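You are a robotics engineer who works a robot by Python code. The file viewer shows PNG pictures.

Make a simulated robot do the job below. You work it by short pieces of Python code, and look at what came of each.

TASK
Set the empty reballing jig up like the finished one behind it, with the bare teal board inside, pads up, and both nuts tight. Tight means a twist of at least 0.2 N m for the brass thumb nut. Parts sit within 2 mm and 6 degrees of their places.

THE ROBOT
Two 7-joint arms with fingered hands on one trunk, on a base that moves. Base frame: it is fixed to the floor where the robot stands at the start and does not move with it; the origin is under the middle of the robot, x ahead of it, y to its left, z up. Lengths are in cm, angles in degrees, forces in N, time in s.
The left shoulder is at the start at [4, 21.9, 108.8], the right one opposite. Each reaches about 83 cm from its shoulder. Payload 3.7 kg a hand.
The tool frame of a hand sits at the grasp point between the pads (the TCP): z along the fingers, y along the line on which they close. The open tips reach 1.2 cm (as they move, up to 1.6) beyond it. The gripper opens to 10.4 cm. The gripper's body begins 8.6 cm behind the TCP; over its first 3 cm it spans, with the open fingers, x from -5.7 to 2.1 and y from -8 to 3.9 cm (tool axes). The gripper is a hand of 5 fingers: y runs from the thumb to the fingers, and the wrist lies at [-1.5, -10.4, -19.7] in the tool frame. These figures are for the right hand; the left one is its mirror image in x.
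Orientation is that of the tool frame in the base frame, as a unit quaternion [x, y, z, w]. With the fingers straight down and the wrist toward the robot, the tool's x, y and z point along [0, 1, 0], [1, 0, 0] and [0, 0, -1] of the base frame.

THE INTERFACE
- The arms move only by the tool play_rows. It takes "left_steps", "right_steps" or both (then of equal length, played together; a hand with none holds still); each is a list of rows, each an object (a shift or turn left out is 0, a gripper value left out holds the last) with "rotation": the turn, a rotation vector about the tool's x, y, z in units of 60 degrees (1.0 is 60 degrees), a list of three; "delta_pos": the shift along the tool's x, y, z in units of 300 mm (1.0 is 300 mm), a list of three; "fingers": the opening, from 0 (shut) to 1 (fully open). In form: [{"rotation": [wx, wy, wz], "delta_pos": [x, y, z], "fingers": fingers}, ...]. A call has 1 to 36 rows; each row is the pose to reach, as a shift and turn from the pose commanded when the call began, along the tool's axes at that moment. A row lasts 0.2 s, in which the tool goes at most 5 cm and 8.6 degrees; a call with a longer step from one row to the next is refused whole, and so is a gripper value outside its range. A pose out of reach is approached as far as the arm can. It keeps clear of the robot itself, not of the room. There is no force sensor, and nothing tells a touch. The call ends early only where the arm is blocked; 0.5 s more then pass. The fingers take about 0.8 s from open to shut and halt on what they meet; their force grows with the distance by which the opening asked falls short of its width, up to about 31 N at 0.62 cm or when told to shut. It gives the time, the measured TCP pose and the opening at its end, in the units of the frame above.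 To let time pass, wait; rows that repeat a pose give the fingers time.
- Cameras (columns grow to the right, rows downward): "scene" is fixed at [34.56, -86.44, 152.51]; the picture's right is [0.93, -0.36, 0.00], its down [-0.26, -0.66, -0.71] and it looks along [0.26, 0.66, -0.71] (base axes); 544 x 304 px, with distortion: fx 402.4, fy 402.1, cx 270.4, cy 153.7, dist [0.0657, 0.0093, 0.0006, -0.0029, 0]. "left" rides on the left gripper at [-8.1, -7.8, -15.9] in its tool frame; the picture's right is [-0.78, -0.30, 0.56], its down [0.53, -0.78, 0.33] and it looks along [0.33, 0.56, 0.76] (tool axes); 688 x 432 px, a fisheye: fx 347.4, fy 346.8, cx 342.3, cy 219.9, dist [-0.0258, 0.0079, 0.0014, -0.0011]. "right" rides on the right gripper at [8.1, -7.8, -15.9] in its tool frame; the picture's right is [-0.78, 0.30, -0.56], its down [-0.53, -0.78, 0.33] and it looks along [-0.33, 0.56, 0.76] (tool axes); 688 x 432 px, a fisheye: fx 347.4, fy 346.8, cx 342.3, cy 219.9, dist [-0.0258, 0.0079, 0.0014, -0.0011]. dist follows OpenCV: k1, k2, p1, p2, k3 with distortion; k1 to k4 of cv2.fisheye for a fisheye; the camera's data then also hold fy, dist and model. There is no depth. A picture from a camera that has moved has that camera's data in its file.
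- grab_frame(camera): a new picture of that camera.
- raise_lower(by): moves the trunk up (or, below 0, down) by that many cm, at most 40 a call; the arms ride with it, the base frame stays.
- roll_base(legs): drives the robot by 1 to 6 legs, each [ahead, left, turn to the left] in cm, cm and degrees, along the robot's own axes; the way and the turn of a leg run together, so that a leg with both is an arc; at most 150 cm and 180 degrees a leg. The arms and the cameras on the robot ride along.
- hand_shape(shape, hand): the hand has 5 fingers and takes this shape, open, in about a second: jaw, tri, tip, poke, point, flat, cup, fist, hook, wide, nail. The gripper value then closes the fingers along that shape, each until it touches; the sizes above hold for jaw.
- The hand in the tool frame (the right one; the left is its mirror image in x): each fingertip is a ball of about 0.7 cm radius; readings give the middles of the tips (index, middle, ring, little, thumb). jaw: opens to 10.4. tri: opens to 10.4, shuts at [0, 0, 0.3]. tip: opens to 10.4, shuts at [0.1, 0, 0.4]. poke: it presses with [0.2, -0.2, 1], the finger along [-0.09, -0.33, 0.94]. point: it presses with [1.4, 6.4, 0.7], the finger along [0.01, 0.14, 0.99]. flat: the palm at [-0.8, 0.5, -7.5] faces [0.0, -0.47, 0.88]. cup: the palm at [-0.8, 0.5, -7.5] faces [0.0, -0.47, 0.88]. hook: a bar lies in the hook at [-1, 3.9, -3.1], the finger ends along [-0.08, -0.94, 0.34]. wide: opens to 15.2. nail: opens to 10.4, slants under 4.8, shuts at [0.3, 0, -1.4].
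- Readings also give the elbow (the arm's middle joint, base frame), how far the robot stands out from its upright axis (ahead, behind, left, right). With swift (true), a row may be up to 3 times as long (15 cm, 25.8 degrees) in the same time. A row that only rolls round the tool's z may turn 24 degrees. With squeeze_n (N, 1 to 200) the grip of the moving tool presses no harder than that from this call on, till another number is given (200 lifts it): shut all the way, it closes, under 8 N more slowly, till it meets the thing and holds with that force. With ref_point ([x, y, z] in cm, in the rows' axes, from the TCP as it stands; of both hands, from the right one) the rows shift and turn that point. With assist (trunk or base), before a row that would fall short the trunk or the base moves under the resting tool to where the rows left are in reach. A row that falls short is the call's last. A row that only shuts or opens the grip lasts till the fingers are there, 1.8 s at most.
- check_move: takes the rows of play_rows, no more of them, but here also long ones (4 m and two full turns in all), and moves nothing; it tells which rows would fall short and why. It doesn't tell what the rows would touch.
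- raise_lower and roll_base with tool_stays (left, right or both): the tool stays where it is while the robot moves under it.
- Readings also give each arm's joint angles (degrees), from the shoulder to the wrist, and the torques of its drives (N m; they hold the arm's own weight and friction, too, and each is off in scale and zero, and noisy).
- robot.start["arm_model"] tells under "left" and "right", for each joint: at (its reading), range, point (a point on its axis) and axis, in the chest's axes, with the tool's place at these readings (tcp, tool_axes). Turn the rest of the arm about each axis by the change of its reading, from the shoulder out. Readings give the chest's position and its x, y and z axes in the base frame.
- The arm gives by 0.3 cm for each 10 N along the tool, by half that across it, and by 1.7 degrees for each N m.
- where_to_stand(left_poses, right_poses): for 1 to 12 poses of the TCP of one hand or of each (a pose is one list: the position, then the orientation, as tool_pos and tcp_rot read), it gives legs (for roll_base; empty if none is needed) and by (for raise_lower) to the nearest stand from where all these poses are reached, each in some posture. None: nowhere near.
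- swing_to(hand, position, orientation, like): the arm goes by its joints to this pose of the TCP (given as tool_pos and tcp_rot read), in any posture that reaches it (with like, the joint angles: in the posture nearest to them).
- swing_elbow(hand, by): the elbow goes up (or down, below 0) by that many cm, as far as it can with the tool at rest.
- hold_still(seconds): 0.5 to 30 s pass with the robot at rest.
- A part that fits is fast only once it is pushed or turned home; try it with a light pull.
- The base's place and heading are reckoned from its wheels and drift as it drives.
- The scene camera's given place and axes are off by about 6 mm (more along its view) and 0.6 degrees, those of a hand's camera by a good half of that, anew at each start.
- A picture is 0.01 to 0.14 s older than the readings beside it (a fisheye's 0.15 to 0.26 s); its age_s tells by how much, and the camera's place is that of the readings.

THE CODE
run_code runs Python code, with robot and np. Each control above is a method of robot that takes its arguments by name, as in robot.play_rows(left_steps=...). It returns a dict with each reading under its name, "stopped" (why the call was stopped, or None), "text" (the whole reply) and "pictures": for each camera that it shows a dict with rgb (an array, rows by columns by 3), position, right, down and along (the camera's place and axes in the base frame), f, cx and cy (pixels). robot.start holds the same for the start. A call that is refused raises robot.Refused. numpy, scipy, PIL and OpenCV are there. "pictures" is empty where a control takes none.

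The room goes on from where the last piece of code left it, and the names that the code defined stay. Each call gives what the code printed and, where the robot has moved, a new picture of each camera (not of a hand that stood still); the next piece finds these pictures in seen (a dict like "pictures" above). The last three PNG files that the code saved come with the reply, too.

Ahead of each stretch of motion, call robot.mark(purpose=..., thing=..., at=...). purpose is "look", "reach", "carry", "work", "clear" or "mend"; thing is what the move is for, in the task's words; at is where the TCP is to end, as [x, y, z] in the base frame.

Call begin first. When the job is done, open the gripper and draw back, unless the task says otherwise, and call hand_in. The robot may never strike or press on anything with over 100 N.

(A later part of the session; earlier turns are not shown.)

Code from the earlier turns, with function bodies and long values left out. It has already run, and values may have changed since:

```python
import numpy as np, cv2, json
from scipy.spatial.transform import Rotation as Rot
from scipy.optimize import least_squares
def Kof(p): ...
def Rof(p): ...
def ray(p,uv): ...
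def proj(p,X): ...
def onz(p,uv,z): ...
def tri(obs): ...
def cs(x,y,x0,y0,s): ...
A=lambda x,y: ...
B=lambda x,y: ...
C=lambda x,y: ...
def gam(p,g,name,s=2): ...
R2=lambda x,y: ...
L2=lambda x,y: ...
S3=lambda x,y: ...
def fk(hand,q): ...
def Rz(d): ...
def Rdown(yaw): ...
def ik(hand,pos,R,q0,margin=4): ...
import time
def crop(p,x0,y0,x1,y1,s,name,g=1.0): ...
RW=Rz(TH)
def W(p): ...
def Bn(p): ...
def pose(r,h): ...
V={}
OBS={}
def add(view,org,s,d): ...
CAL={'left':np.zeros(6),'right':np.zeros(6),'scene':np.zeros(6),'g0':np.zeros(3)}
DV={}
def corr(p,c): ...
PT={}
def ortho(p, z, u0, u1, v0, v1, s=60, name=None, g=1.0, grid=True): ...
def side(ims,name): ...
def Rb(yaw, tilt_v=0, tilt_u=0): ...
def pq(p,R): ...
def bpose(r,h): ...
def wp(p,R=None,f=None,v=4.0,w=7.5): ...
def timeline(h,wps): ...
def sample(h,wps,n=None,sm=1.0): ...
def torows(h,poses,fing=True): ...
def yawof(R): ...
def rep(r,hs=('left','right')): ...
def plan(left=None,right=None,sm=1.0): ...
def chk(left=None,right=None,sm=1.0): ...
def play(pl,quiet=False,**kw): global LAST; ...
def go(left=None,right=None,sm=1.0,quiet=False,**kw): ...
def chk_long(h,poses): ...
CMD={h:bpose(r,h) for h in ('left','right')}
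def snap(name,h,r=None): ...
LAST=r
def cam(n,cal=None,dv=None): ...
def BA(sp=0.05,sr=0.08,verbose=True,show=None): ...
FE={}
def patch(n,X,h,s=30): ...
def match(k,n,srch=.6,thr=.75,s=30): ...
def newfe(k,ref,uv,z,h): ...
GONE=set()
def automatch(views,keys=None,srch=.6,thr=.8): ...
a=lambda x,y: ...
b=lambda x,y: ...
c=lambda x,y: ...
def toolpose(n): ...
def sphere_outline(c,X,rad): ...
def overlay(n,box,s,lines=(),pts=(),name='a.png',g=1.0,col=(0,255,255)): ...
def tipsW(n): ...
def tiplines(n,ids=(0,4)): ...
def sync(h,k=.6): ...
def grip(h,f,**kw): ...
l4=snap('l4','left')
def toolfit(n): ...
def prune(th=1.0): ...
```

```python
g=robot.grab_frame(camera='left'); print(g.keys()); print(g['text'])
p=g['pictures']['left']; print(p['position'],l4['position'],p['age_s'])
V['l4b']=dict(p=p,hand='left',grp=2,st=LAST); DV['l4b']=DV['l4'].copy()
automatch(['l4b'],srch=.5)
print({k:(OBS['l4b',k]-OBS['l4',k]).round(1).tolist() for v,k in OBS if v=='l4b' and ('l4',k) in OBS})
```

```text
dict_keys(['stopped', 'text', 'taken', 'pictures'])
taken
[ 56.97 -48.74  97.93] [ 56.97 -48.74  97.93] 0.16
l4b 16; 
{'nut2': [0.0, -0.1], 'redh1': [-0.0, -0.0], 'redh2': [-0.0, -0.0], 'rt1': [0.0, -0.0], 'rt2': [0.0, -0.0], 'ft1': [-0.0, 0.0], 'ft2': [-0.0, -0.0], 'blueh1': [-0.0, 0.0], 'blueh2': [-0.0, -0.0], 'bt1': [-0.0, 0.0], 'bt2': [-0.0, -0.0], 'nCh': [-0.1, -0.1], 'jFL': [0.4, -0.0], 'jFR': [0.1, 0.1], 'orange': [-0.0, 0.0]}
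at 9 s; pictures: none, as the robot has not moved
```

```python
for k in list(OBS):
    if k[0]=='l4b': OBS.pop(k)
V.pop('l4b'); DV.pop('l4b')
def fkW(st,h):
    p,R,_,_=fk(h,st[h+'_joint angles']); C=np.array(st['chest axes']).T
    return Bn(np.array(st['chest position'])+C@p),RW.T@C@R
for n in ('l2','l3','l4'):
    st=V[n]['st']; p,R=fkW(st,'left'); print(n,p,bpose(st,'left')[0],st['chest position'],st['trunk travel left (down, up)'],Bn(V[n]['p']['position']),Bn(cam(n)['position']))
import copy
sv=copy.deepcopy((CAL,DV,PT))
BA(sp=.3,sr=.08,show=['nFL','jFL','redh1','redh2'])
for n in ('l2','l3','l4'): print(n,Bn(cam(n)['position'])-Bn(V[n]['p']['position']))
CAL.update(sv[0]);DV.update(sv[1]);PT.update(sv[2])
```

```text
l2 [ 60.14 -33.92 109.15] [ 60.21 -34.14 109.03] [18.98, -32.44, 108.74] [-32.5, 14.6] [ 52.22 -42.34 124.94] [ 52.08 -42.07 124.92]
l3 [ 73.02 -28.96  86.61] [ 73.14 -29.09  86.63] [19.05, -32.42, 108.63] [-32.5, 14.6] [ 65.25 -37.37 102.55] [ 65.16 -37.15 102.4 ]
l4 [ 72.74 -28.9   82.04] [ 72.85 -29.26  82.12] [19.07, -32.33, 108.8] [-32.5, 14.6] [ 64.96 -37.43  97.93] [ 64.84 -37.05  98.  ]
{'left': array([-0.12,  0.19,  0.04,  0.1 , -0.22, -0.03]), 'right': array([ 0.28,  0.01,  0.06, -0.3 ,  0.17, -0.2 ]), 'scene': array([-0.21,  0.26,  0.44,  0.32,  0.01,  0.29]), 'g0': array([-0.03, -0.54, -0.11]), 'g1': array([-0.21,  0.16,  0.02])}
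sd [0.2  0.2  0.21 0.19 0.19 0.19 0.2  0.2  0.2  0.2  0.18 0.19]
l0 13 rms 0.19 max 0.46 nFL [ 0.03  0.07 -0.08 -0.03  0.02 -0.  ]
r0 14 rms 0.31 max 0.80 jNR [ 0.13 -0.08  0.07 -0.    0.01  0.01]
sc 15 rms 0.22 max 0.65 nCh [-0.05  0.07  0.11  0.01  0.    0.01]
l1 19 rms 0.23 max 0.57 fn2 [-0.04  0.02 -0.01  0.03 -0.01  0.01]
r1 19 rms 0.10 max 0.16 nCh [ 0.04  0.01 -0.03 -0.01  0.01 -0.04]
l2 19 rms 0.22 max 0.61 fn2 [ 0.01  0.06 -0.05  0.02  0.    0.04]
r2 18 rms 0.11 max 0.25 board [ 0.23  0.08  0.04 -0.01 -0.01  0.01]
l3 23 rms 0.13 max 0.37 nCh [ 0.04  0.04  0.15 -0.02  0.02 -0.04]
l4 15 rms 0.09 max 0.23 redh1 [-0.22  0.08  0.04  0.01 -0.05 -0.01]
jFL [ 65.9  -33.48  81.48] sd [0.27 0.27 0.35]
nFL [ 75.39 -26.87  81.34] sd [0.31 0.29 0.36]
redh1 [ 75.46 -35.81  80.67] sd [0.3  0.27 0.35]
redh2 [ 83.14 -36.07  80.66] sd [0.33 0.27 0.36]
l2 [-0.16  0.21 -0.01]
l3 [-0.05  0.25 -0.18]
l4 [-0.06  0.43  0.04]
at 9 s; pictures: none, as the robot has not moved
```

```python
g=robot.grab_frame(camera='left'); time.sleep(.5); g=robot.grab_frame(camera='left')
p=g['pictures']['left']; print(p['position'],l4['position'],p['age_s'],g['taken'])
V['l4b']=dict(p=p,hand='left',grp=2,st=LAST); DV['l4b']=DV['l4'].copy()
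automatch(['l4b'],srch=.5)
print({k:(OBS['l4b',k]-OBS['l4',k]).round(1).tolist() for v,k in OBS if v=='l4b' and ('l4',k) in OBS})
```

```text
[ 56.97 -48.74  97.93] [ 56.97 -48.74  97.93] 0.16 
l4b 16; 
{'nut2': [0.0, -0.1], 'redh1': [-0.0, -0.0], 'redh2': [-0.0, -0.0], 'rt1': [0.0, -0.0], 'rt2': [0.0, -0.0], 'ft1': [-0.0, 0.0], 'ft2': [0.0, -0.0], 'blueh1': [-0.0, 0.0], 'blueh2': [-0.0, -0.0], 'bt1': [-0.0, 0.0], 'bt2': [0.0, -0.0], 'nCh': [-0.1, -0.1], 'jFL': [0.4, -0.0], 'jFR': [0.1, 0.1], 'orange': [-0.0, 0.0]}
at 9 s; pictures: none, as the robot has not moved
```

```python
for k in list(OBS):
    if k[0]=='l4b': OBS.pop(k)
V.pop('l4b'); DV.pop('l4b')
p,R=CMD['left']; p=p+[0,0,-.25]
r=play({'left':[(p,R,.56),(p,R,.56),(p,R,0.0)]},squeeze_n=8)
l5=snap('l5','left')
overlay('l5',(260,190,440,400),5,tiplines('l5'),name='a.png',g=.6)
GONE|={'nFL','nCh'}
automatch(['l5'],srch=.5); prune(1.5); BA(sp=.07,show=['nFL','jFL','redh1','redh2'])
for n in ('l2','l3','l4','l5'): print(n,Bn(cam(n)['position']),Bn(V[n]['p']['position']))
```

```text
t 11.2 stopped None
left [ 72.75 -29.02  81.83] err [-0.05  0.18  0.08] [-0.09  0.07  0.14] yaw 0.1 w 4.51 
  q [100.4, 12.9, -115.4, 104.7, 54.7, -69.6, 104.5] tq [13.91, 0.87, 6.99, -1.76, -0.66, -0.11, 0.08] 
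  tips [[-0.03, 2.74, 0.44], [0.97, -0.47, -5.26], [2.42, -0.76, -6.06], [3.59, -0.71, -6.72], [0.11, -3.21, 0.32]]
l5 14; 
drop l5 nut2 1.5; drop l5 redh1 1.8; drop l5 redh2 1.7; drop l5 rt1 1.8; drop l5 rt2 1.5; drop l5 fn1 1.7; drop l5 ft1 1.5; drop l5 jFL 2.2; 
{'left': array([-0.17,  0.25,  0.06,  0.11,  0.  ,  0.  ]), 'right': array([ 0.4 ,  0.03,  0.07, -0.44,  0.21, -0.23]), 'scene': array([-0.3 ,  0.28,  0.65,  0.22, -0.04,  0.39]), 'g0': array([ 0.08, -0.56, -0.15]), 'g1': array([-0.18,  0.23,  0.01])}
sd [0.18 0.18 0.18 0.13 0.13 0.16 0.18 0.18 0.18 0.16 0.12 0.17]
l0 13 rms 0.19 max 0.49 nFL [ 0.03  0.02 -0.01 -0.04  0.05  0.02]
r0 14 rms 0.31 max 0.77 jNR [ 0.   -0.03  0.02  0.02  0.    0.01]
sc 15 rms 0.22 max 0.63 nCh [-0.    0.    0.01  0.   -0.    0.01]
l1 19 rms 0.23 max 0.58 fn2 [ 0.   -0.03 -0.    0.05 -0.01 -0.01]
r1 19 rms 0.11 max 0.17 nCh [-0.02  0.01 -0.02 -0.01 -0.02 -0.04]
l2 19 rms 0.22 max 0.60 fn2 [ 0.01  0.01 -0.02  0.01  0.01  0.05]
r2 18 rms 0.11 max 0.25 board [ 0.05  0.03  0.01 -0.03  0.03  0.02]
l3 23 rms 0.13 max 0.35 nCh [ 0.12 -0.01  0.09 -0.02  0.04 -0.03]
l4 15 rms 0.09 max 0.23 redh1 [-0.11  0.03 -0.04  0.01 -0.08 -0.  ]
l5 6 rms 0.06 max 0.07 orange [-0.06  0.   -0.02 -0.01 -0.01 -0.03]
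jFL [ 65.82 -33.58  81.5 ] sd [0.2  0.19 0.21]
nFL [ 75.3  -27.01  81.34] sd [0.21 0.2  0.21]
redh1 [ 75.36 -35.93  80.69] sd [0.2  0.19 0.21]
redh2 [ 83.01 -36.2   80.68] sd [0.21 0.2  0.22]
l2 [ 52.09 -42.06 124.91] [ 52.22 -42.34 124.94]
l3 [ 65.16 -37.15 102.38] [ 65.25 -37.37 102.55]
l4 [ 64.84 -37.06  97.97] [ 64.96 -37.43  97.93]
l5 [ 64.81 -37.12  97.56] [ 64.92 -37.45  97.55]
at 11 s; pictures: scene, left, a.png
```

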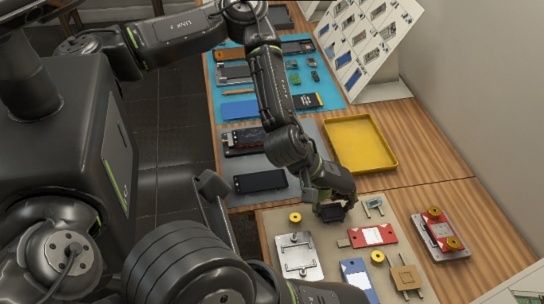

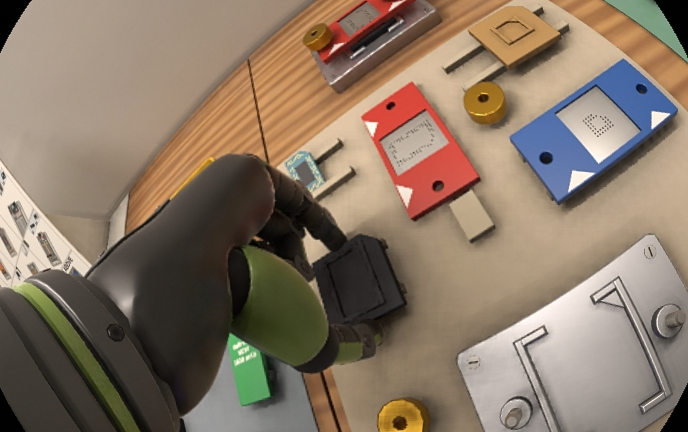

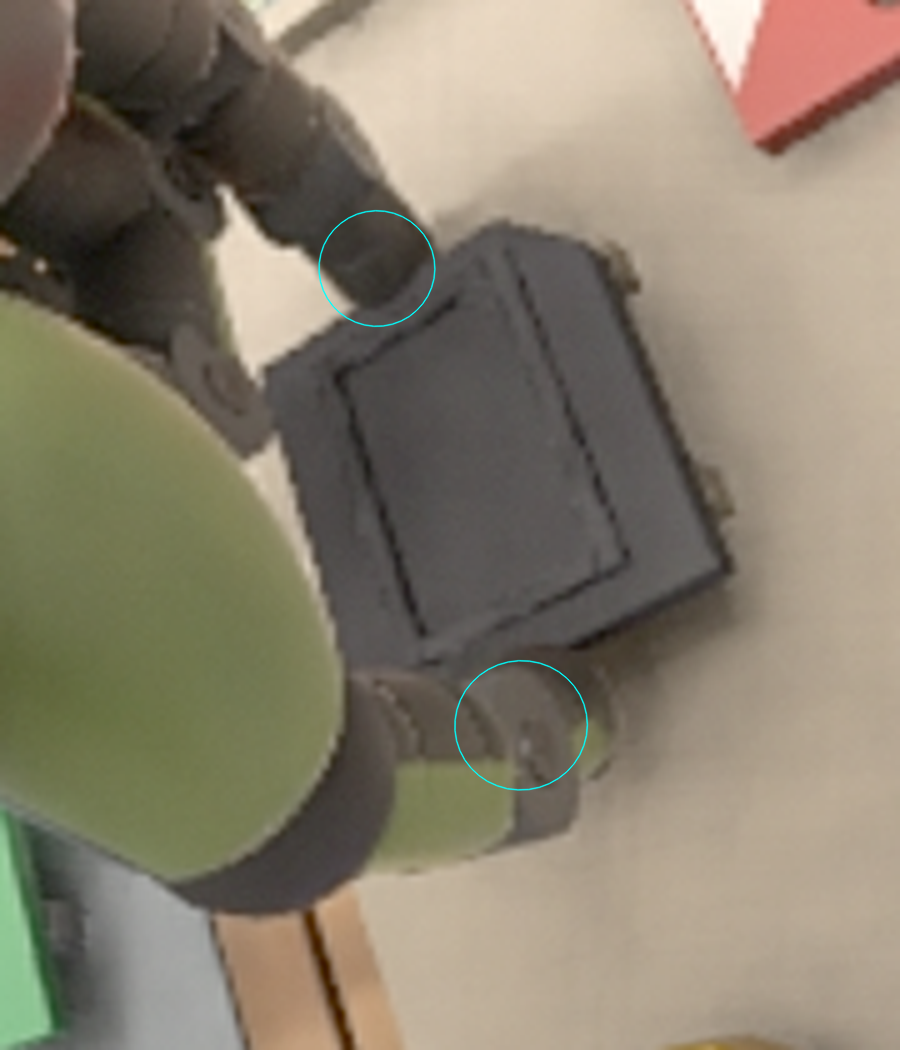

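```python
automatch(['l5'],srch=.5); BA(sp=.07,verbose=False); prune(1.0); BA(sp=.07,verbose=False)
print(Bn(cam('l5')['position']),toolfit('l5')[0])
robot.mark(purpose="carry",thing="black nest",at=list(W([62.8,-38.4,83.4])))
p,R=CMD['left']
r=go(left=[wp(p+[0,0,1.2],v=1.2),wp(p+[-.5,-.5,4.5],v=2.5),wp([63.2,-38,86.3],v=3.5),wp([62.85,-38.45,85],v=1.5),wp([62.85,-38.45,83.4],v=1.)],sm=1.5)
l6=snap('l6','left')
automatch(['l6'],srch=.5); BA(sp=.07,verbose=False); prune(1.0); BA(sp=.07,show=['jFL','jFR','jNR'])
crop(l6,240,170,480,410,5,'a.png',.7)
```

```text
l5 14; 

[ 64.82 -37.1   97.58] [ 72.74 -28.96  81.89]
t 13.7 stopped None
left [ 62.72 -38.35  83.49] err [-0.13  0.1   0.09] [-0.09  0.07  0.14] yaw 0.1 w 0.62 
  q [96.7, -2.9, -105.7, 108.4, 57.0, -87.7, 116.3] tq [12.48, 1.57, 6.46, -0.88, -0.75, -0.25, 0.11] 
  tips [[-0.11, 0.99, 0.37], [0.95, -0.45, -4.7], [2.51, -0.65, -5.53], [3.55, -0.84, -6.17], [0.01, -1.21, 0.29]]
l6 13; 

{'left': array([-0.16,  0.24,  0.05,  0.11, -0.  ,  0.  ]), 'right': array([ 0.39,  0.02,  0.08, -0.43,  0.21, -0.23]), 'scene': array([-0.32,  0.28,  0.69,  0.23, -0.03,  0.39]), 'g0': array([ 0.09, -0.58, -0.14]), 'g1': array([-0.16,  0.23,  0.  ])}
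sd [0.18 0.18 0.18 0.12 0.12 0.15 0.18 0.18 0.18 0.15 0.12 0.16]
l0 13 rms 0.19 max 0.50 nFL [ 0.03  0.02 -0.01 -0.04  0.05  0.02]
r0 14 rms 0.31 max 0.76 jNR [ 0.   -0.03  0.02  0.02  0.    0.01]
sc 15 rms 0.21 max 0.62 nCh [-0.    0.    0.01  0.   -0.    0.01]
l1 19 rms 0.23 max 0.59 fn2 [ 0.   -0.03  0.    0.05 -0.   -0.01]
r1 19 rms 0.12 max 0.18 fn1 [-0.02  0.01 -0.02 -0.02 -0.02 -0.05]
l2 19 rms 0.22 max 0.59 fn2 [ 0.    0.   -0.    0.02  0.01  0.05]
r2 18 rms 0.12 max 0.25 board [ 0.05  0.02  0.01 -0.03  0.03  0.02]
l3 23 rms 0.14 max 0.35 nCh [ 0.11 -0.01  0.1  -0.02  0.03 -0.03]
l4 15 rms 0.10 max 0.22 jFL [-0.12  0.02 -0.03  0.03 -0.1  -0.01]
l5 14 rms 0.10 max 0.26 jFL [-0.1  -0.01 -0.03 -0.06  0.01 -0.04]
l6 13 rms 0.12 max 0.26 fn1 [ 0.06  0.02 -0.02  0.03  0.02  0.02]
jFL [ 65.83 -33.59  81.52] sd [0.19 0.19 0.2 ]
jFR [ 65.71 -43.19  81.62] sd [0.19 0.19 0.2 ]
jNR [ 59.67 -43.16  81.54] sd [0.19 0.19 0.2 ]
at 14 s; pictures: scene, left, a.png
```

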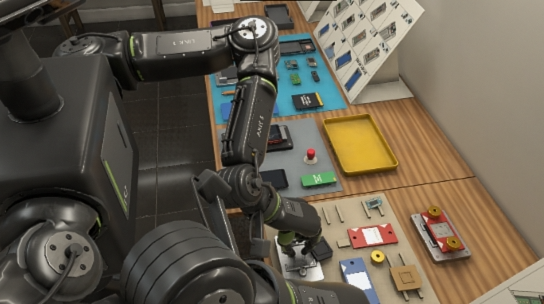

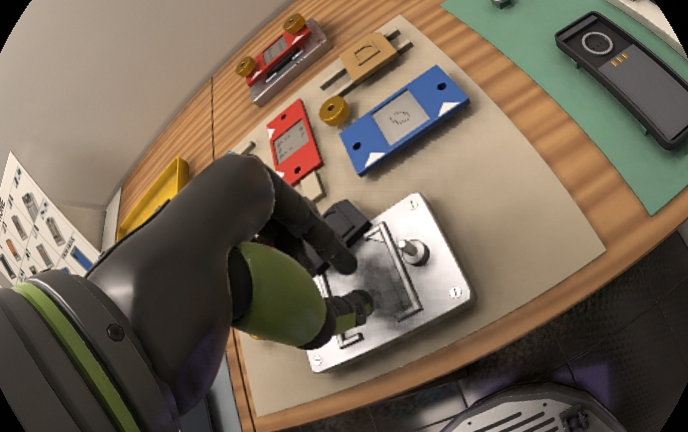

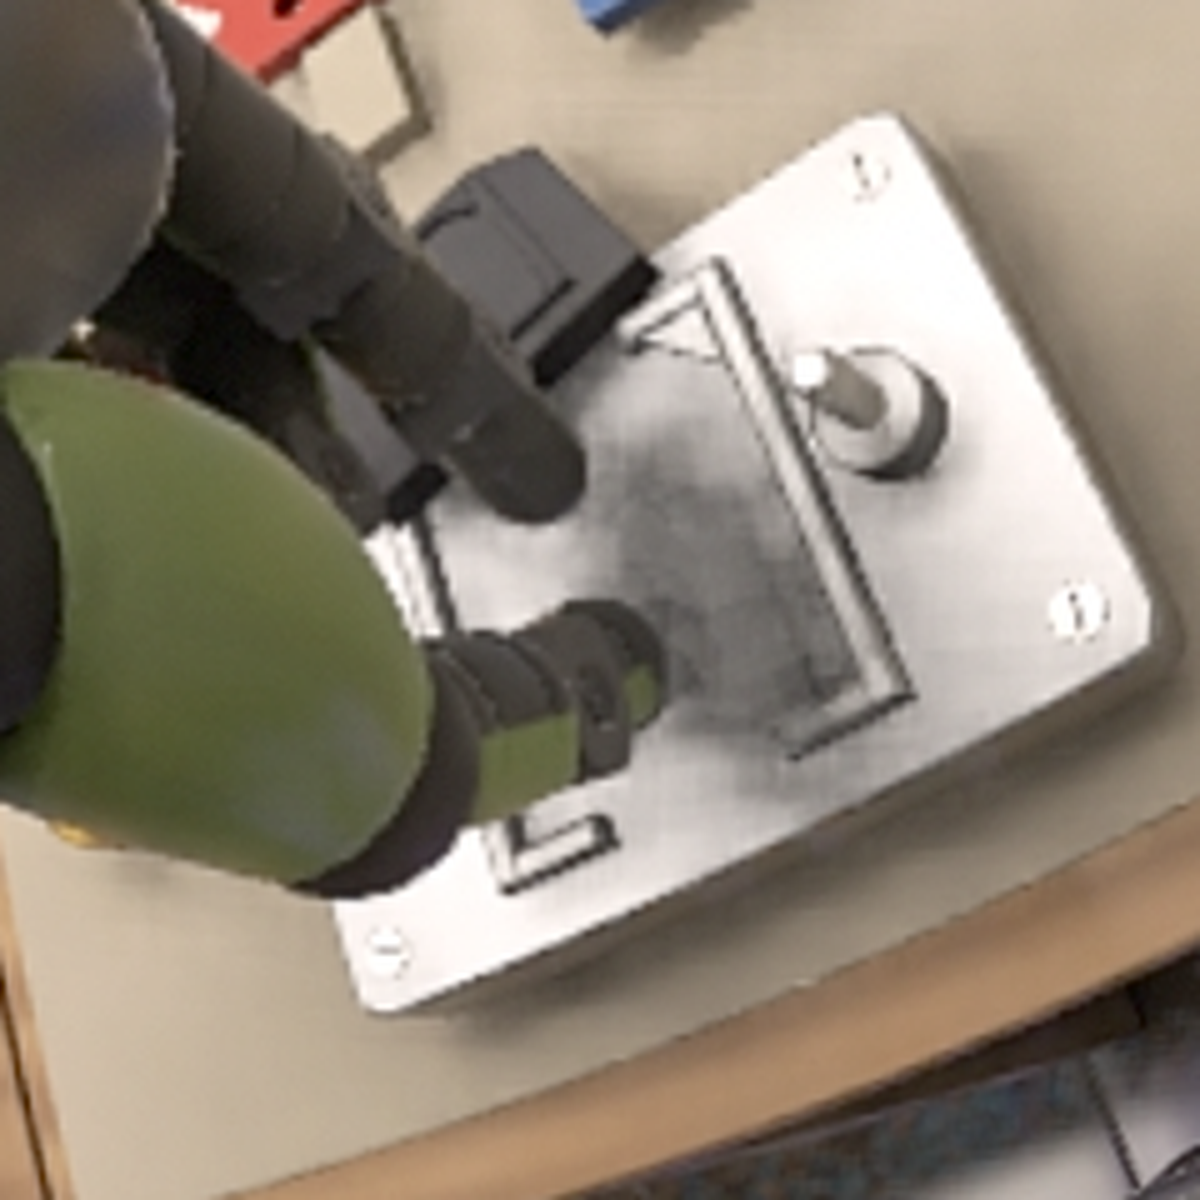

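```python
r6=snap('r6','right'); s6=snap('s6','scene')
crop(r6,10,90,150,230,8,'a.png',.7)
crop(s6,265,215,365,295,12,'b.png',.7)
crop(l6,290,185,390,290,11,'c.png',.5)
```

```text
at 14 s; pictures: a.png, b.png, c.png
```

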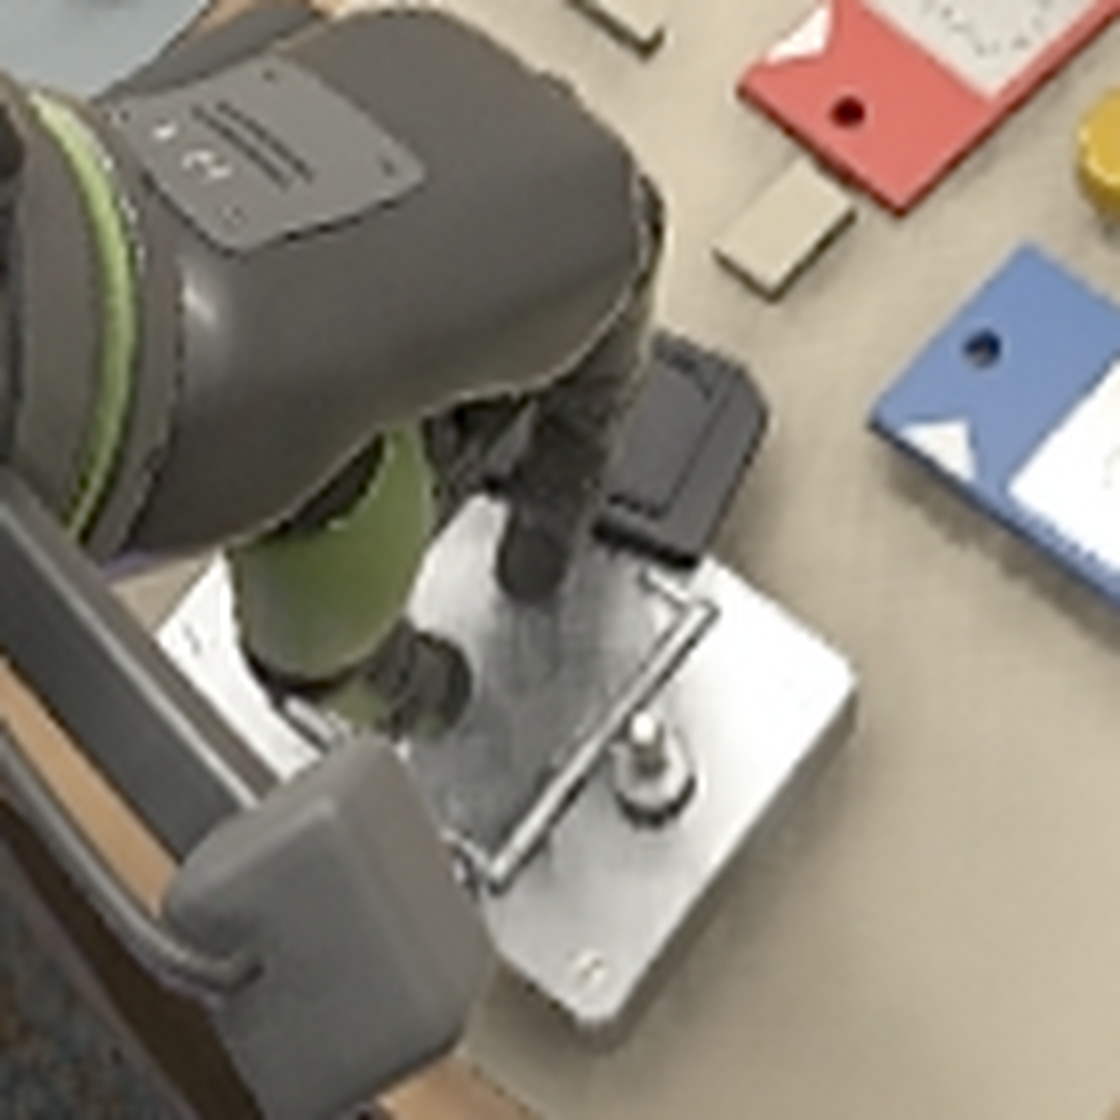

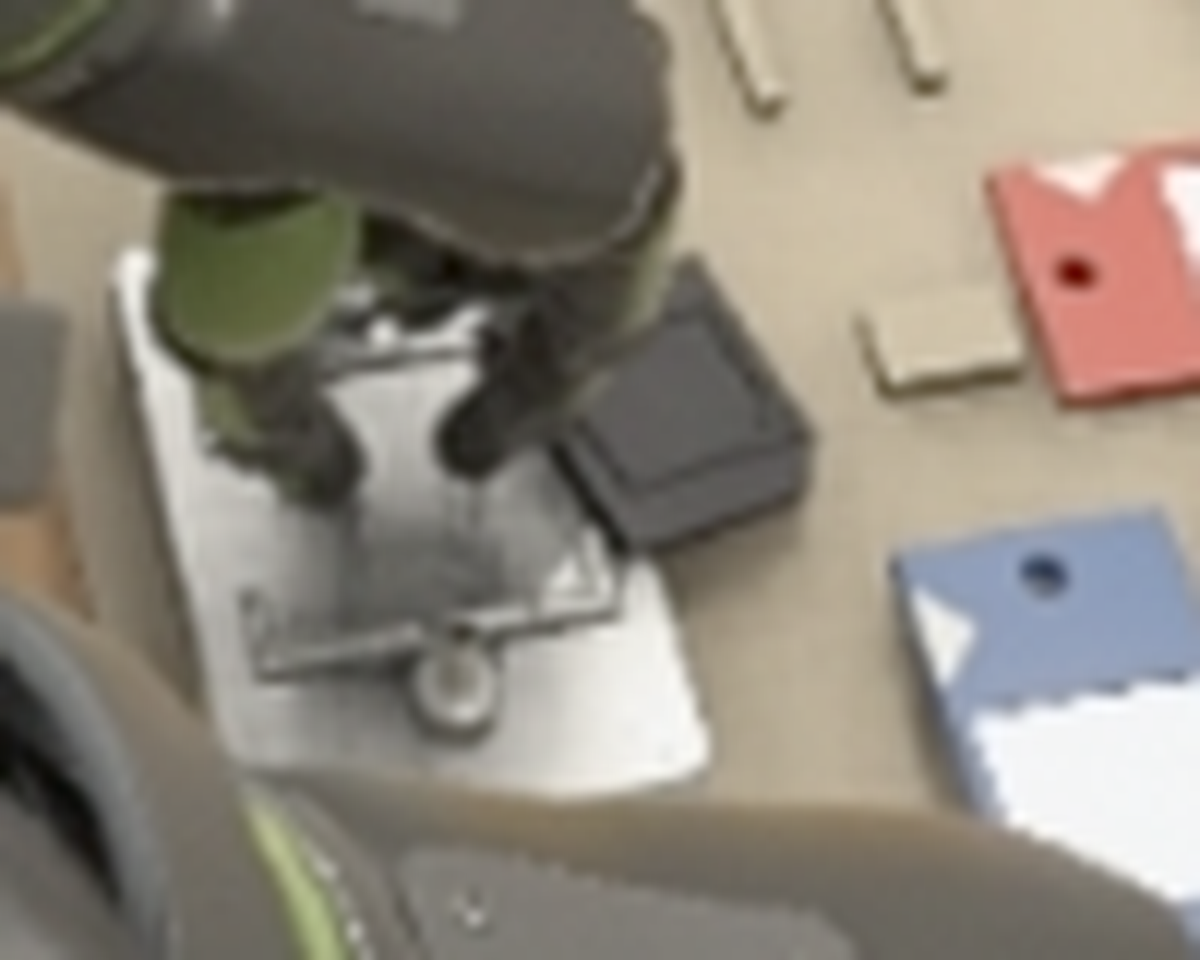

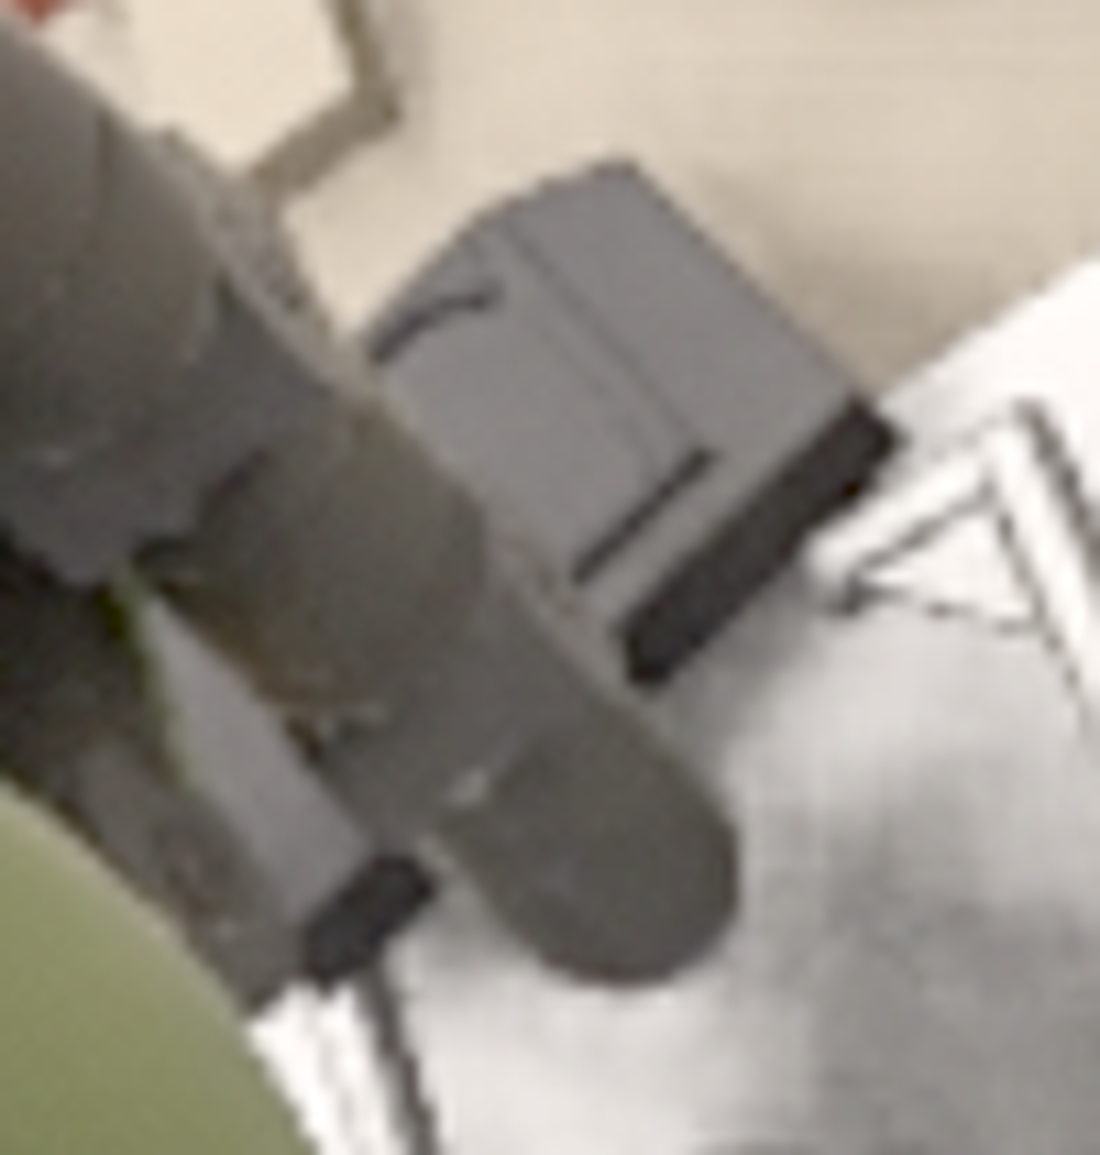

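```python
automatch(['r6','s6'],srch=.5); BA(sp=.07,verbose=False); prune(1.0); BA(sp=.07,verbose=False)
X,e=tri([(cam('l6'),cs(622,872,290,185,11)),(cam('r6'),cs(530,565,10,90,8)),(cam('s6'),cs(474,440,265,215,12))])
pt,Rt=toolfit('l6'); tp=np.array(LAST['left_fingertips'])
print('seen',Bn(X),e,'reading',Bn(tipsW('l6')[0]),'fit',pt+Rt@tp[0])
T=W(pt+tp@Rt.T)
overlay('r6',(45,135,95,195),16,[sphere_outline(cam('r6'),t,.7) for t in T[[0,4]]],name='a.png',g=.6)
overlay('s6',(280,235,320,270),22,[sphere_outline(cam('s6'),t,.7) for t in T[[0,4]]],name='b.png',g=.6)
overlay('l6',(310,235,390,330),10,[sphere_outline(cam('l6'),t,.7) for t in T[[0,4]]],name='c.png',g=.6)
```

```text
r6 16; s6 0; 

seen [ 63.5  -38.77  84.03] [array([-3.1, -1.3]), array([-1.1,  0.2]), array([0.2, 1.2])] reading [ 63.71 -38.45  83.12] fit [ 63.68 -38.5   83.1 ]
at 14 s; pictures: a.png, b.png, c.png
```

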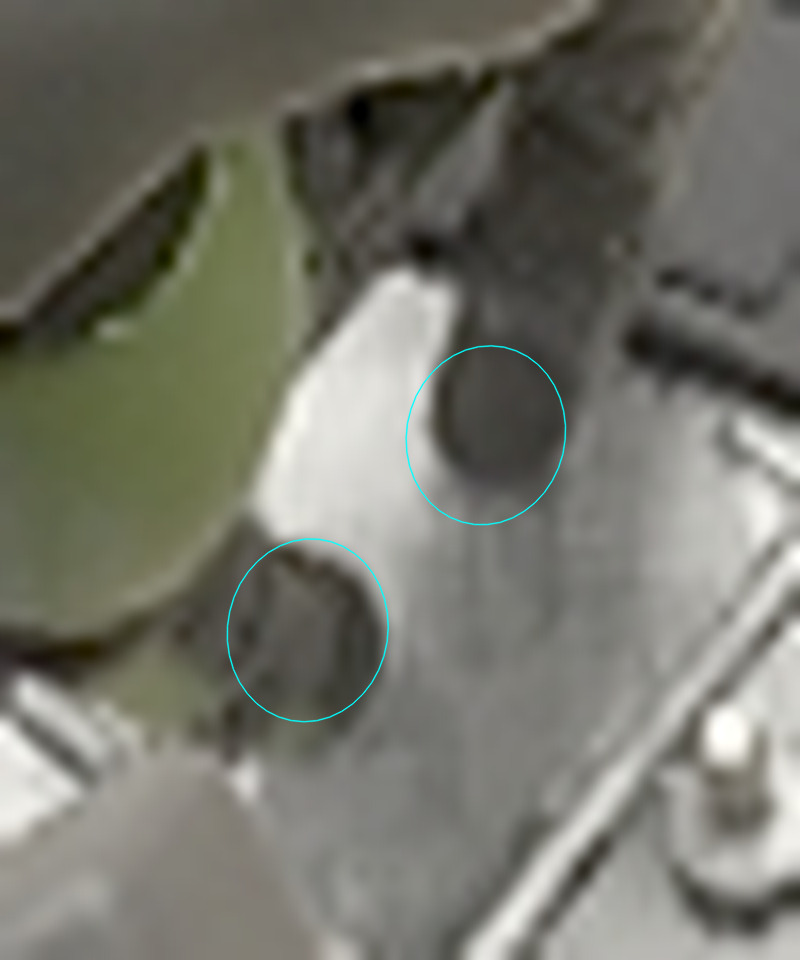

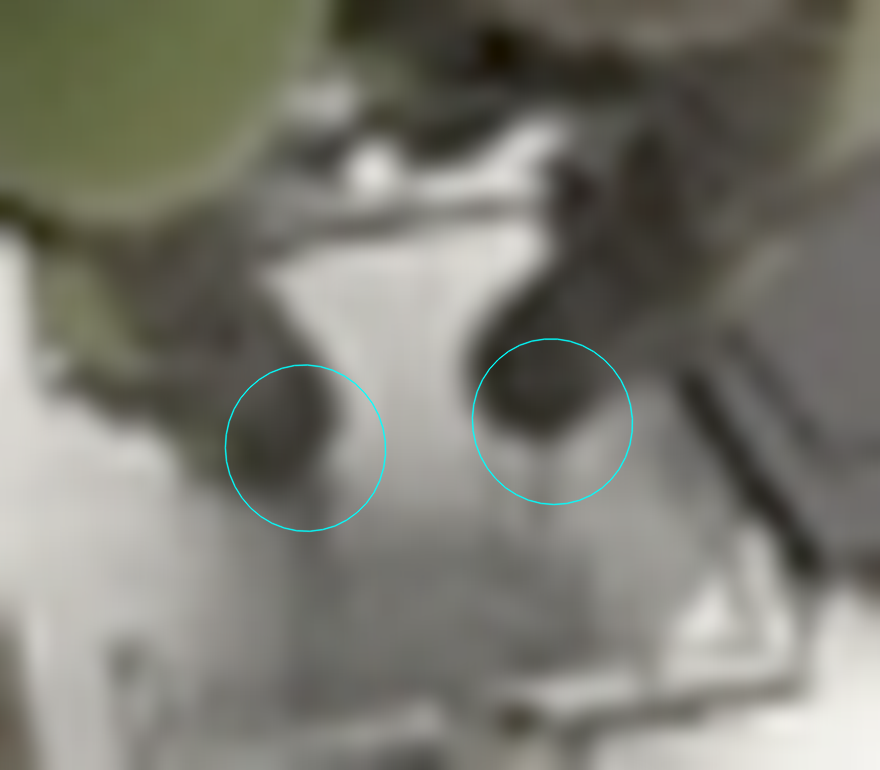

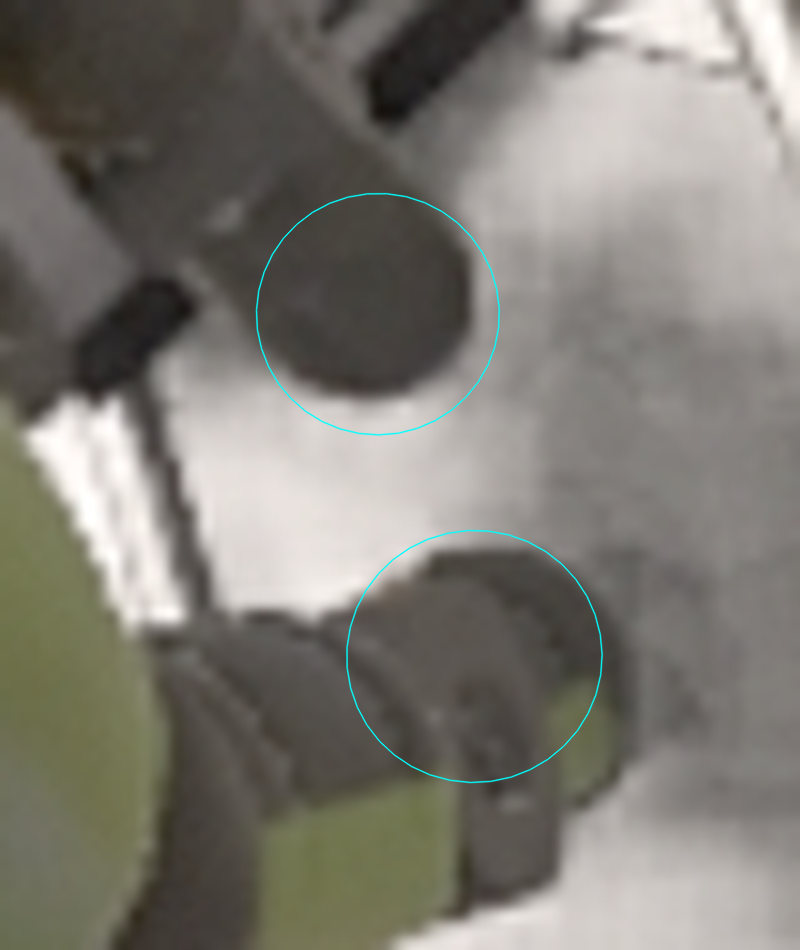

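```python
r=robot.hold_still(seconds=.5); LAST=r; rep(r,['left'])
for k in list(OBS):
    if k[0] in('r6','s6'): OBS.pop(k)
l7=snap('l7','left'); r6=snap('r6','right'); s6=snap('s6','scene'); V['s6']['grp']=0; DV.pop('s6',None)
automatch(['r6','s6','l7'],srch=.5); BA(sp=.07,verbose=False); prune(1.0); BA(sp=.07,verbose=False)
pt,Rt=toolfit('l7'); tp=np.array(LAST['left_fingertips']); print(pt,toolfit('l6')[0])
T=W(pt+tp@Rt.T)
overlay('r6',(45,135,95,195),16,[sphere_outline(cam('r6'),t,.7) for t in T[[0,4]]],name='a.png',g=.6)
overlay('s6',(280,235,320,270),22,[sphere_outline(cam('s6'),t,.7) for t in T[[0,4]]],name='b.png',g=.6)
overlay('l7',(310,235,390,330),10,[sphere_outline(cam('l7'),t,.7) for t in T[[0,4]]],name='c.png',g=.6)
```

```text
t 14.2 stopped None
left [ 62.74 -38.35  83.5 ] err [-0.11  0.1   0.1 ] [-0.09  0.07  0.14] yaw 0.1 w 0.0 
  q [96.7, -2.9, -105.7, 108.4, 57.0, -87.7, 116.3] tq [12.61, 2.0, 6.77, -0.88, -0.7, -0.21, 0.09] 
  tips [[-0.25, 0.48, 0.38], [0.9, -0.28, -4.65], [2.55, -0.68, -5.56], [3.55, -0.84, -6.17], [-0.03, -0.68, 0.42]]
r6 16; s6 12; l7 14; 

[ 62.71 -38.37  83.47] [ 62.7  -38.39  83.48]
at 14 s; pictures: scene, left, a.png, b.png, c.png
```

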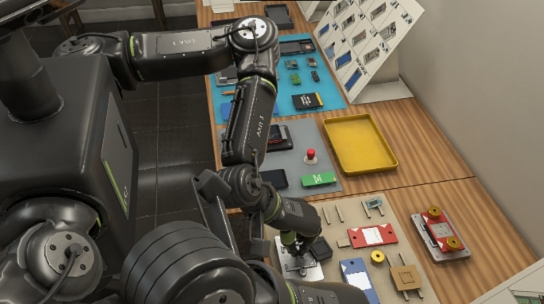

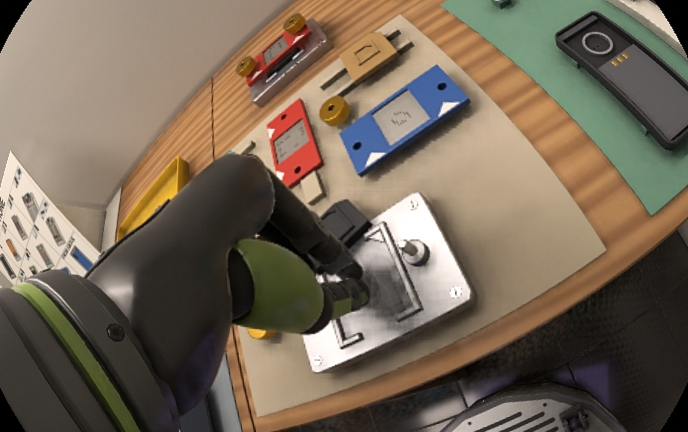

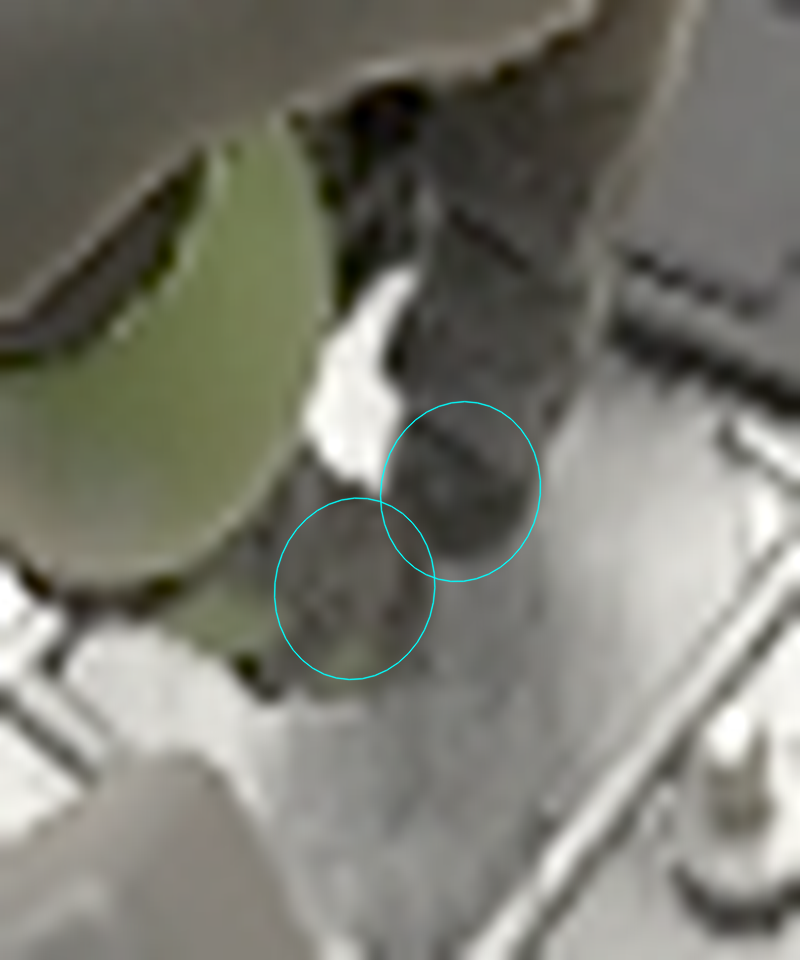

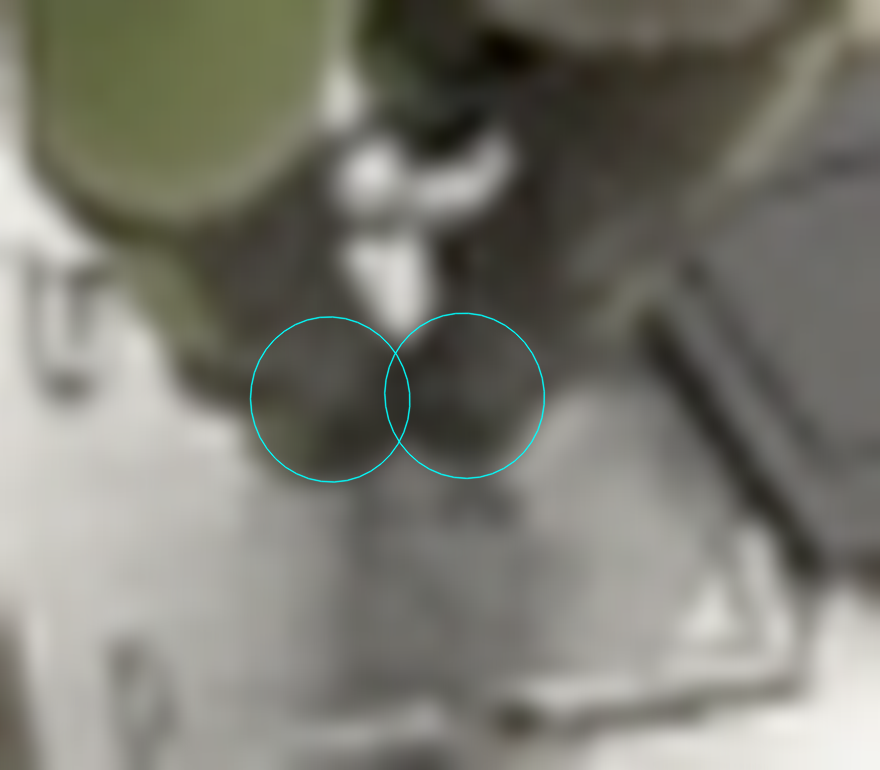

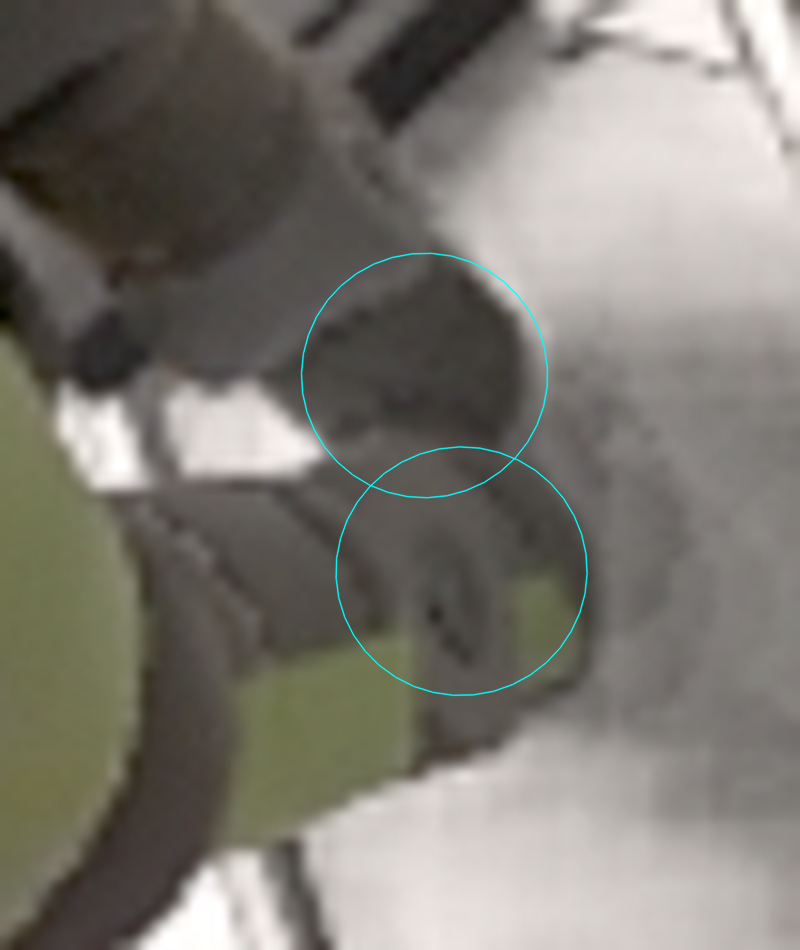

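```python
def fitpose(obs,x0,extra=None):
    # obs: (view, model point or callable(extra), pixel); pose in bench axes
    def f(x):
        R=Rot.from_rotvec(np.radians(x[3:6])).as_matrix(); r=[]
        for n,m,uv in obs:
            m=m(x[6:]) if callable(m) else np.array(m,float)
            r.append(proj(cam(n),W(x[:3]+R@m))[0]-uv)
        if extra: r.append(extra(x))
        return np.concatenate(r)
    s=least_squares(f,x0); print('pose',s.x,'res',np.abs(s.fun).max().round(2),np.sqrt((s.fun**2).mean()).round(2))
    return s.x[:3],Rot.from_rotvec(np.radians(s.x[3:6])).as_matrix(),s.x[6:]
NM=dict(FL=(2.5,2.3,0),C1=(2.5,-1.3,0),C2=(1.5,-2.3,0),NR=(-2.5,-2.3,0),NL=(-2.5,2.3,0))
a=lambda x,y:cs(x,y,290,185,11); b=lambda x,y:cs(x,y,265,215,12); c=lambda x,y:cs(x,y,10,90,8)
nobs=[('l6',NM['NR'],a(862,398)),('l6',lambda e:np.array([-2.5,-2.3,-e[0]]),a(903,443)),('l6',NM['C2'],a(625,160)),('l6',NM['C1'],a(492,212)),('l6',NM['NL'],a(297,935)),('l6',lambda e:np.array([-2.5,2.3,-e[0]]),a(335,985)),
('s6',NM['FL'],b(692,258)),('s6',NM['C1'],b(812,428)),('s6',NM['C2'],b(800,490)),('s6',NM['NR'],b(632,545)),('r6',NM['C1'],c(742,372)),('r6',NM['C2'],c(768,415)),('r6',NM['NR'],c(698,555))]
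pn,Rn,e=fitpose(nobs,[68,-37.5,81.5,0,20,0,.5])
for k,m in NM.items(): print(k,pn+Rn@m,pn+Rn@(np.array(m)-[0,0,e[0]]))
print(Rn)
```

```text
pose [ 67.66 -37.42  81.46   3.64  23.13  18.96   0.42] res 1.59 0.68
FL [ 69.13 -34.43  80.81] [ 68.96 -34.43  80.43]
C1 [ 70.22 -37.83  80.36] [ 70.06 -37.83  79.97]
C2 [ 69.66 -39.1   80.6 ] [ 69.49 -39.1   80.22]
NR [ 66.19 -40.42  82.11] [ 66.02 -40.42  81.72]
NL [ 64.79 -36.07  82.68] [ 64.63 -36.07  82.3 ]
[[ 0.87 -0.3   0.4 ]
 [ 0.33  0.94  0.  ]
 [-0.38  0.13  0.92]]
at 14 s; pictures: none, as the robot has not moved
```

```python
def Rfrom(y,zhint=(0,0,-1.)):
    y=np.array(y,float); y/=np.linalg.norm(y); z=np.array(zhint,float); z=z-y*(z@y); z/=np.linalg.norm(z); return np.c_[np.cross(y,z),y,z]
bl=pn+Rn@[.65,2.95,-.22]; br=pn+Rn@[-.2,-2.95,-.22]; Rg=Rfrom(br-bl); pg=(bl+br)/2-Rg@[0,-.1,.35]
print(bl,br,pg,yawof(Rg))
sync('left',.7)
robot.mark(purpose="mend",thing="black nest",at=list(W(pg)))
p,R=CMD['left']
wps=[wp(p+[0.5,0,3.2],Rb(-8),0.05,v=2.5),wp(pg+[-.5,0,5.5],Rg,.6),wp(pg+[0,0,3.2],v=2)]
chk(left=wps)
r=go(left=wps,squeeze_n=6)
def look(name,h,prn=False,srch=.6):
    snap(name,h); 
    if h=='scene': V[name]['grp']=0
    automatch([name],srch=srch); BA(sp=.07,verbose=False); prune(1.0); BA(sp=.07,verbose=prn,show=['jFL','jFR','jNR','redh1','nut1'])
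    if h!='scene': print(name,'tool',toolfit(name)[0],'dv',DV.get(name))
    return V[name]['p']
l8=look('l8','left',True)
crop(l8,240,190,480,430,5,'a.png',.6)
```

```text
[ 67.24 -34.42  81.38] [ 68.29 -40.27  80.96] [ 67.79 -37.47  81.51] -79.79991287204611
14 rows: every row is in reach
left fingertips at the last pose, as now bent (base frame): [[59.6, -49.7, 84.2], [60.7, -49.4, 89.5], [62.3, -49.1, 90.2], [63.4, -49.1, 90.9], [59.8, -48.7, 84.2]]
t 17.5 stopped None
left [ 67.93 -37.56  84.53] err [ 0.14 -0.08 -0.18] [ 0.05  0.02 -0.06] yaw -79.9 w 6.23 
  q [92.0, 14.3, -99.4, 92.7, 93.1, -48.0, -2.7] tq [14.07, 1.08, 7.69, -0.76, -0.04, 0.81, 0.07] 
  tips [[-0.02, 3.74, 0.42], [0.9, -0.28, -4.65], [2.57, -0.7, -5.5], [3.64, -0.91, -6.25], [0.02, -3.9, 0.4]]
l8 5; 

{'left': array([-0.01,  0.2 , -0.03,  0.06,  0.  ,  0.05]), 'right': array([ 0.52,  0.18,  0.11, -0.46,  0.15, -0.25]), 'scene': array([-0.35,  0.39,  0.63,  0.21, -0.05,  0.41]), 'g0': array([ 0.12, -0.58, -0.2 ]), 'g1': array([-0.11,  0.23, -0.04])}
sd [0.11 0.08 0.15 0.1  0.1  0.13 0.14 0.11 0.15 0.13 0.1  0.14]
l0 13 rms 0.18 max 0.50 nFL [ 0.03  0.02 -0.01 -0.04  0.05  0.01]
r0 14 rms 0.30 max 0.65 jNR [-0.   -0.03  0.02  0.02  0.    0.01]
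sc 15 rms 0.21 max 0.64 nCh [-0.    0.    0.01  0.01  0.    0.02]
l1 19 rms 0.24 max 0.58 fn2 [ 0.02 -0.03  0.01  0.04  0.01 -0.02]
r1 19 rms 0.13 max 0.22 fn1 [-0.03  0.01 -0.02 -0.03 -0.02 -0.04]
l2 19 rms 0.23 max 0.61 fn2 [ 0.01 -0.01  0.02  0.03  0.01  0.06]
r2 18 rms 0.12 max 0.24 board [ 0.04  0.    0.03 -0.05  0.04  0.05]
l3 23 rms 0.18 max 0.44 jNR [ 0.13 -0.01  0.13 -0.    0.03 -0.02]
l4 15 rms 0.10 max 0.20 jFL [-0.11  0.03 -0.01  0.03 -0.1  -0.  ]
l5 14 rms 0.11 max 0.27 jFL [-0.09 -0.   -0.   -0.05  0.02 -0.02]
l6 13 rms 0.10 max 0.19 fn1 [0.05 0.03 0.   0.04 0.02 0.04]
r6 16 rms 0.15 max 0.27 redh2 [ 0.03  0.04 -0.02  0.03 -0.01 -0.04]
s6 12 rms 0.10 max 0.14 redh2 [-0.    0.    0.   -0.   -0.01 -0.01]
l7 14 rms 0.15 max 0.25 fn1 [0.04 0.03 0.02 0.01 0.04 0.03]
l8 5 rms 0.18 max 0.28 rt2 [-0.08 -0.05 -0.16 -0.05 -0.08 -0.08]
jFL [ 65.76 -33.75  81.5 ] sd [0.06 0.06 0.2 ]
jFR [ 65.64 -43.34  81.6 ] sd [0.07 0.07 0.2 ]
jNR [ 59.62 -43.3   81.5 ] sd [0.07 0.07 0.2 ]
nut1 [ 64.38 -29.21  81.45] sd [0.07 0.06 0.2 ]
redh1 [ 75.28 -36.1   80.68] sd [0.07 0.07 0.2 ]
l8 tool [ 67.93 -37.53  84.72] dv [-0.08 -0.05 -0.16 -0.05 -0.08 -0.08]
at 17 s; pictures: scene, left, a.png
```

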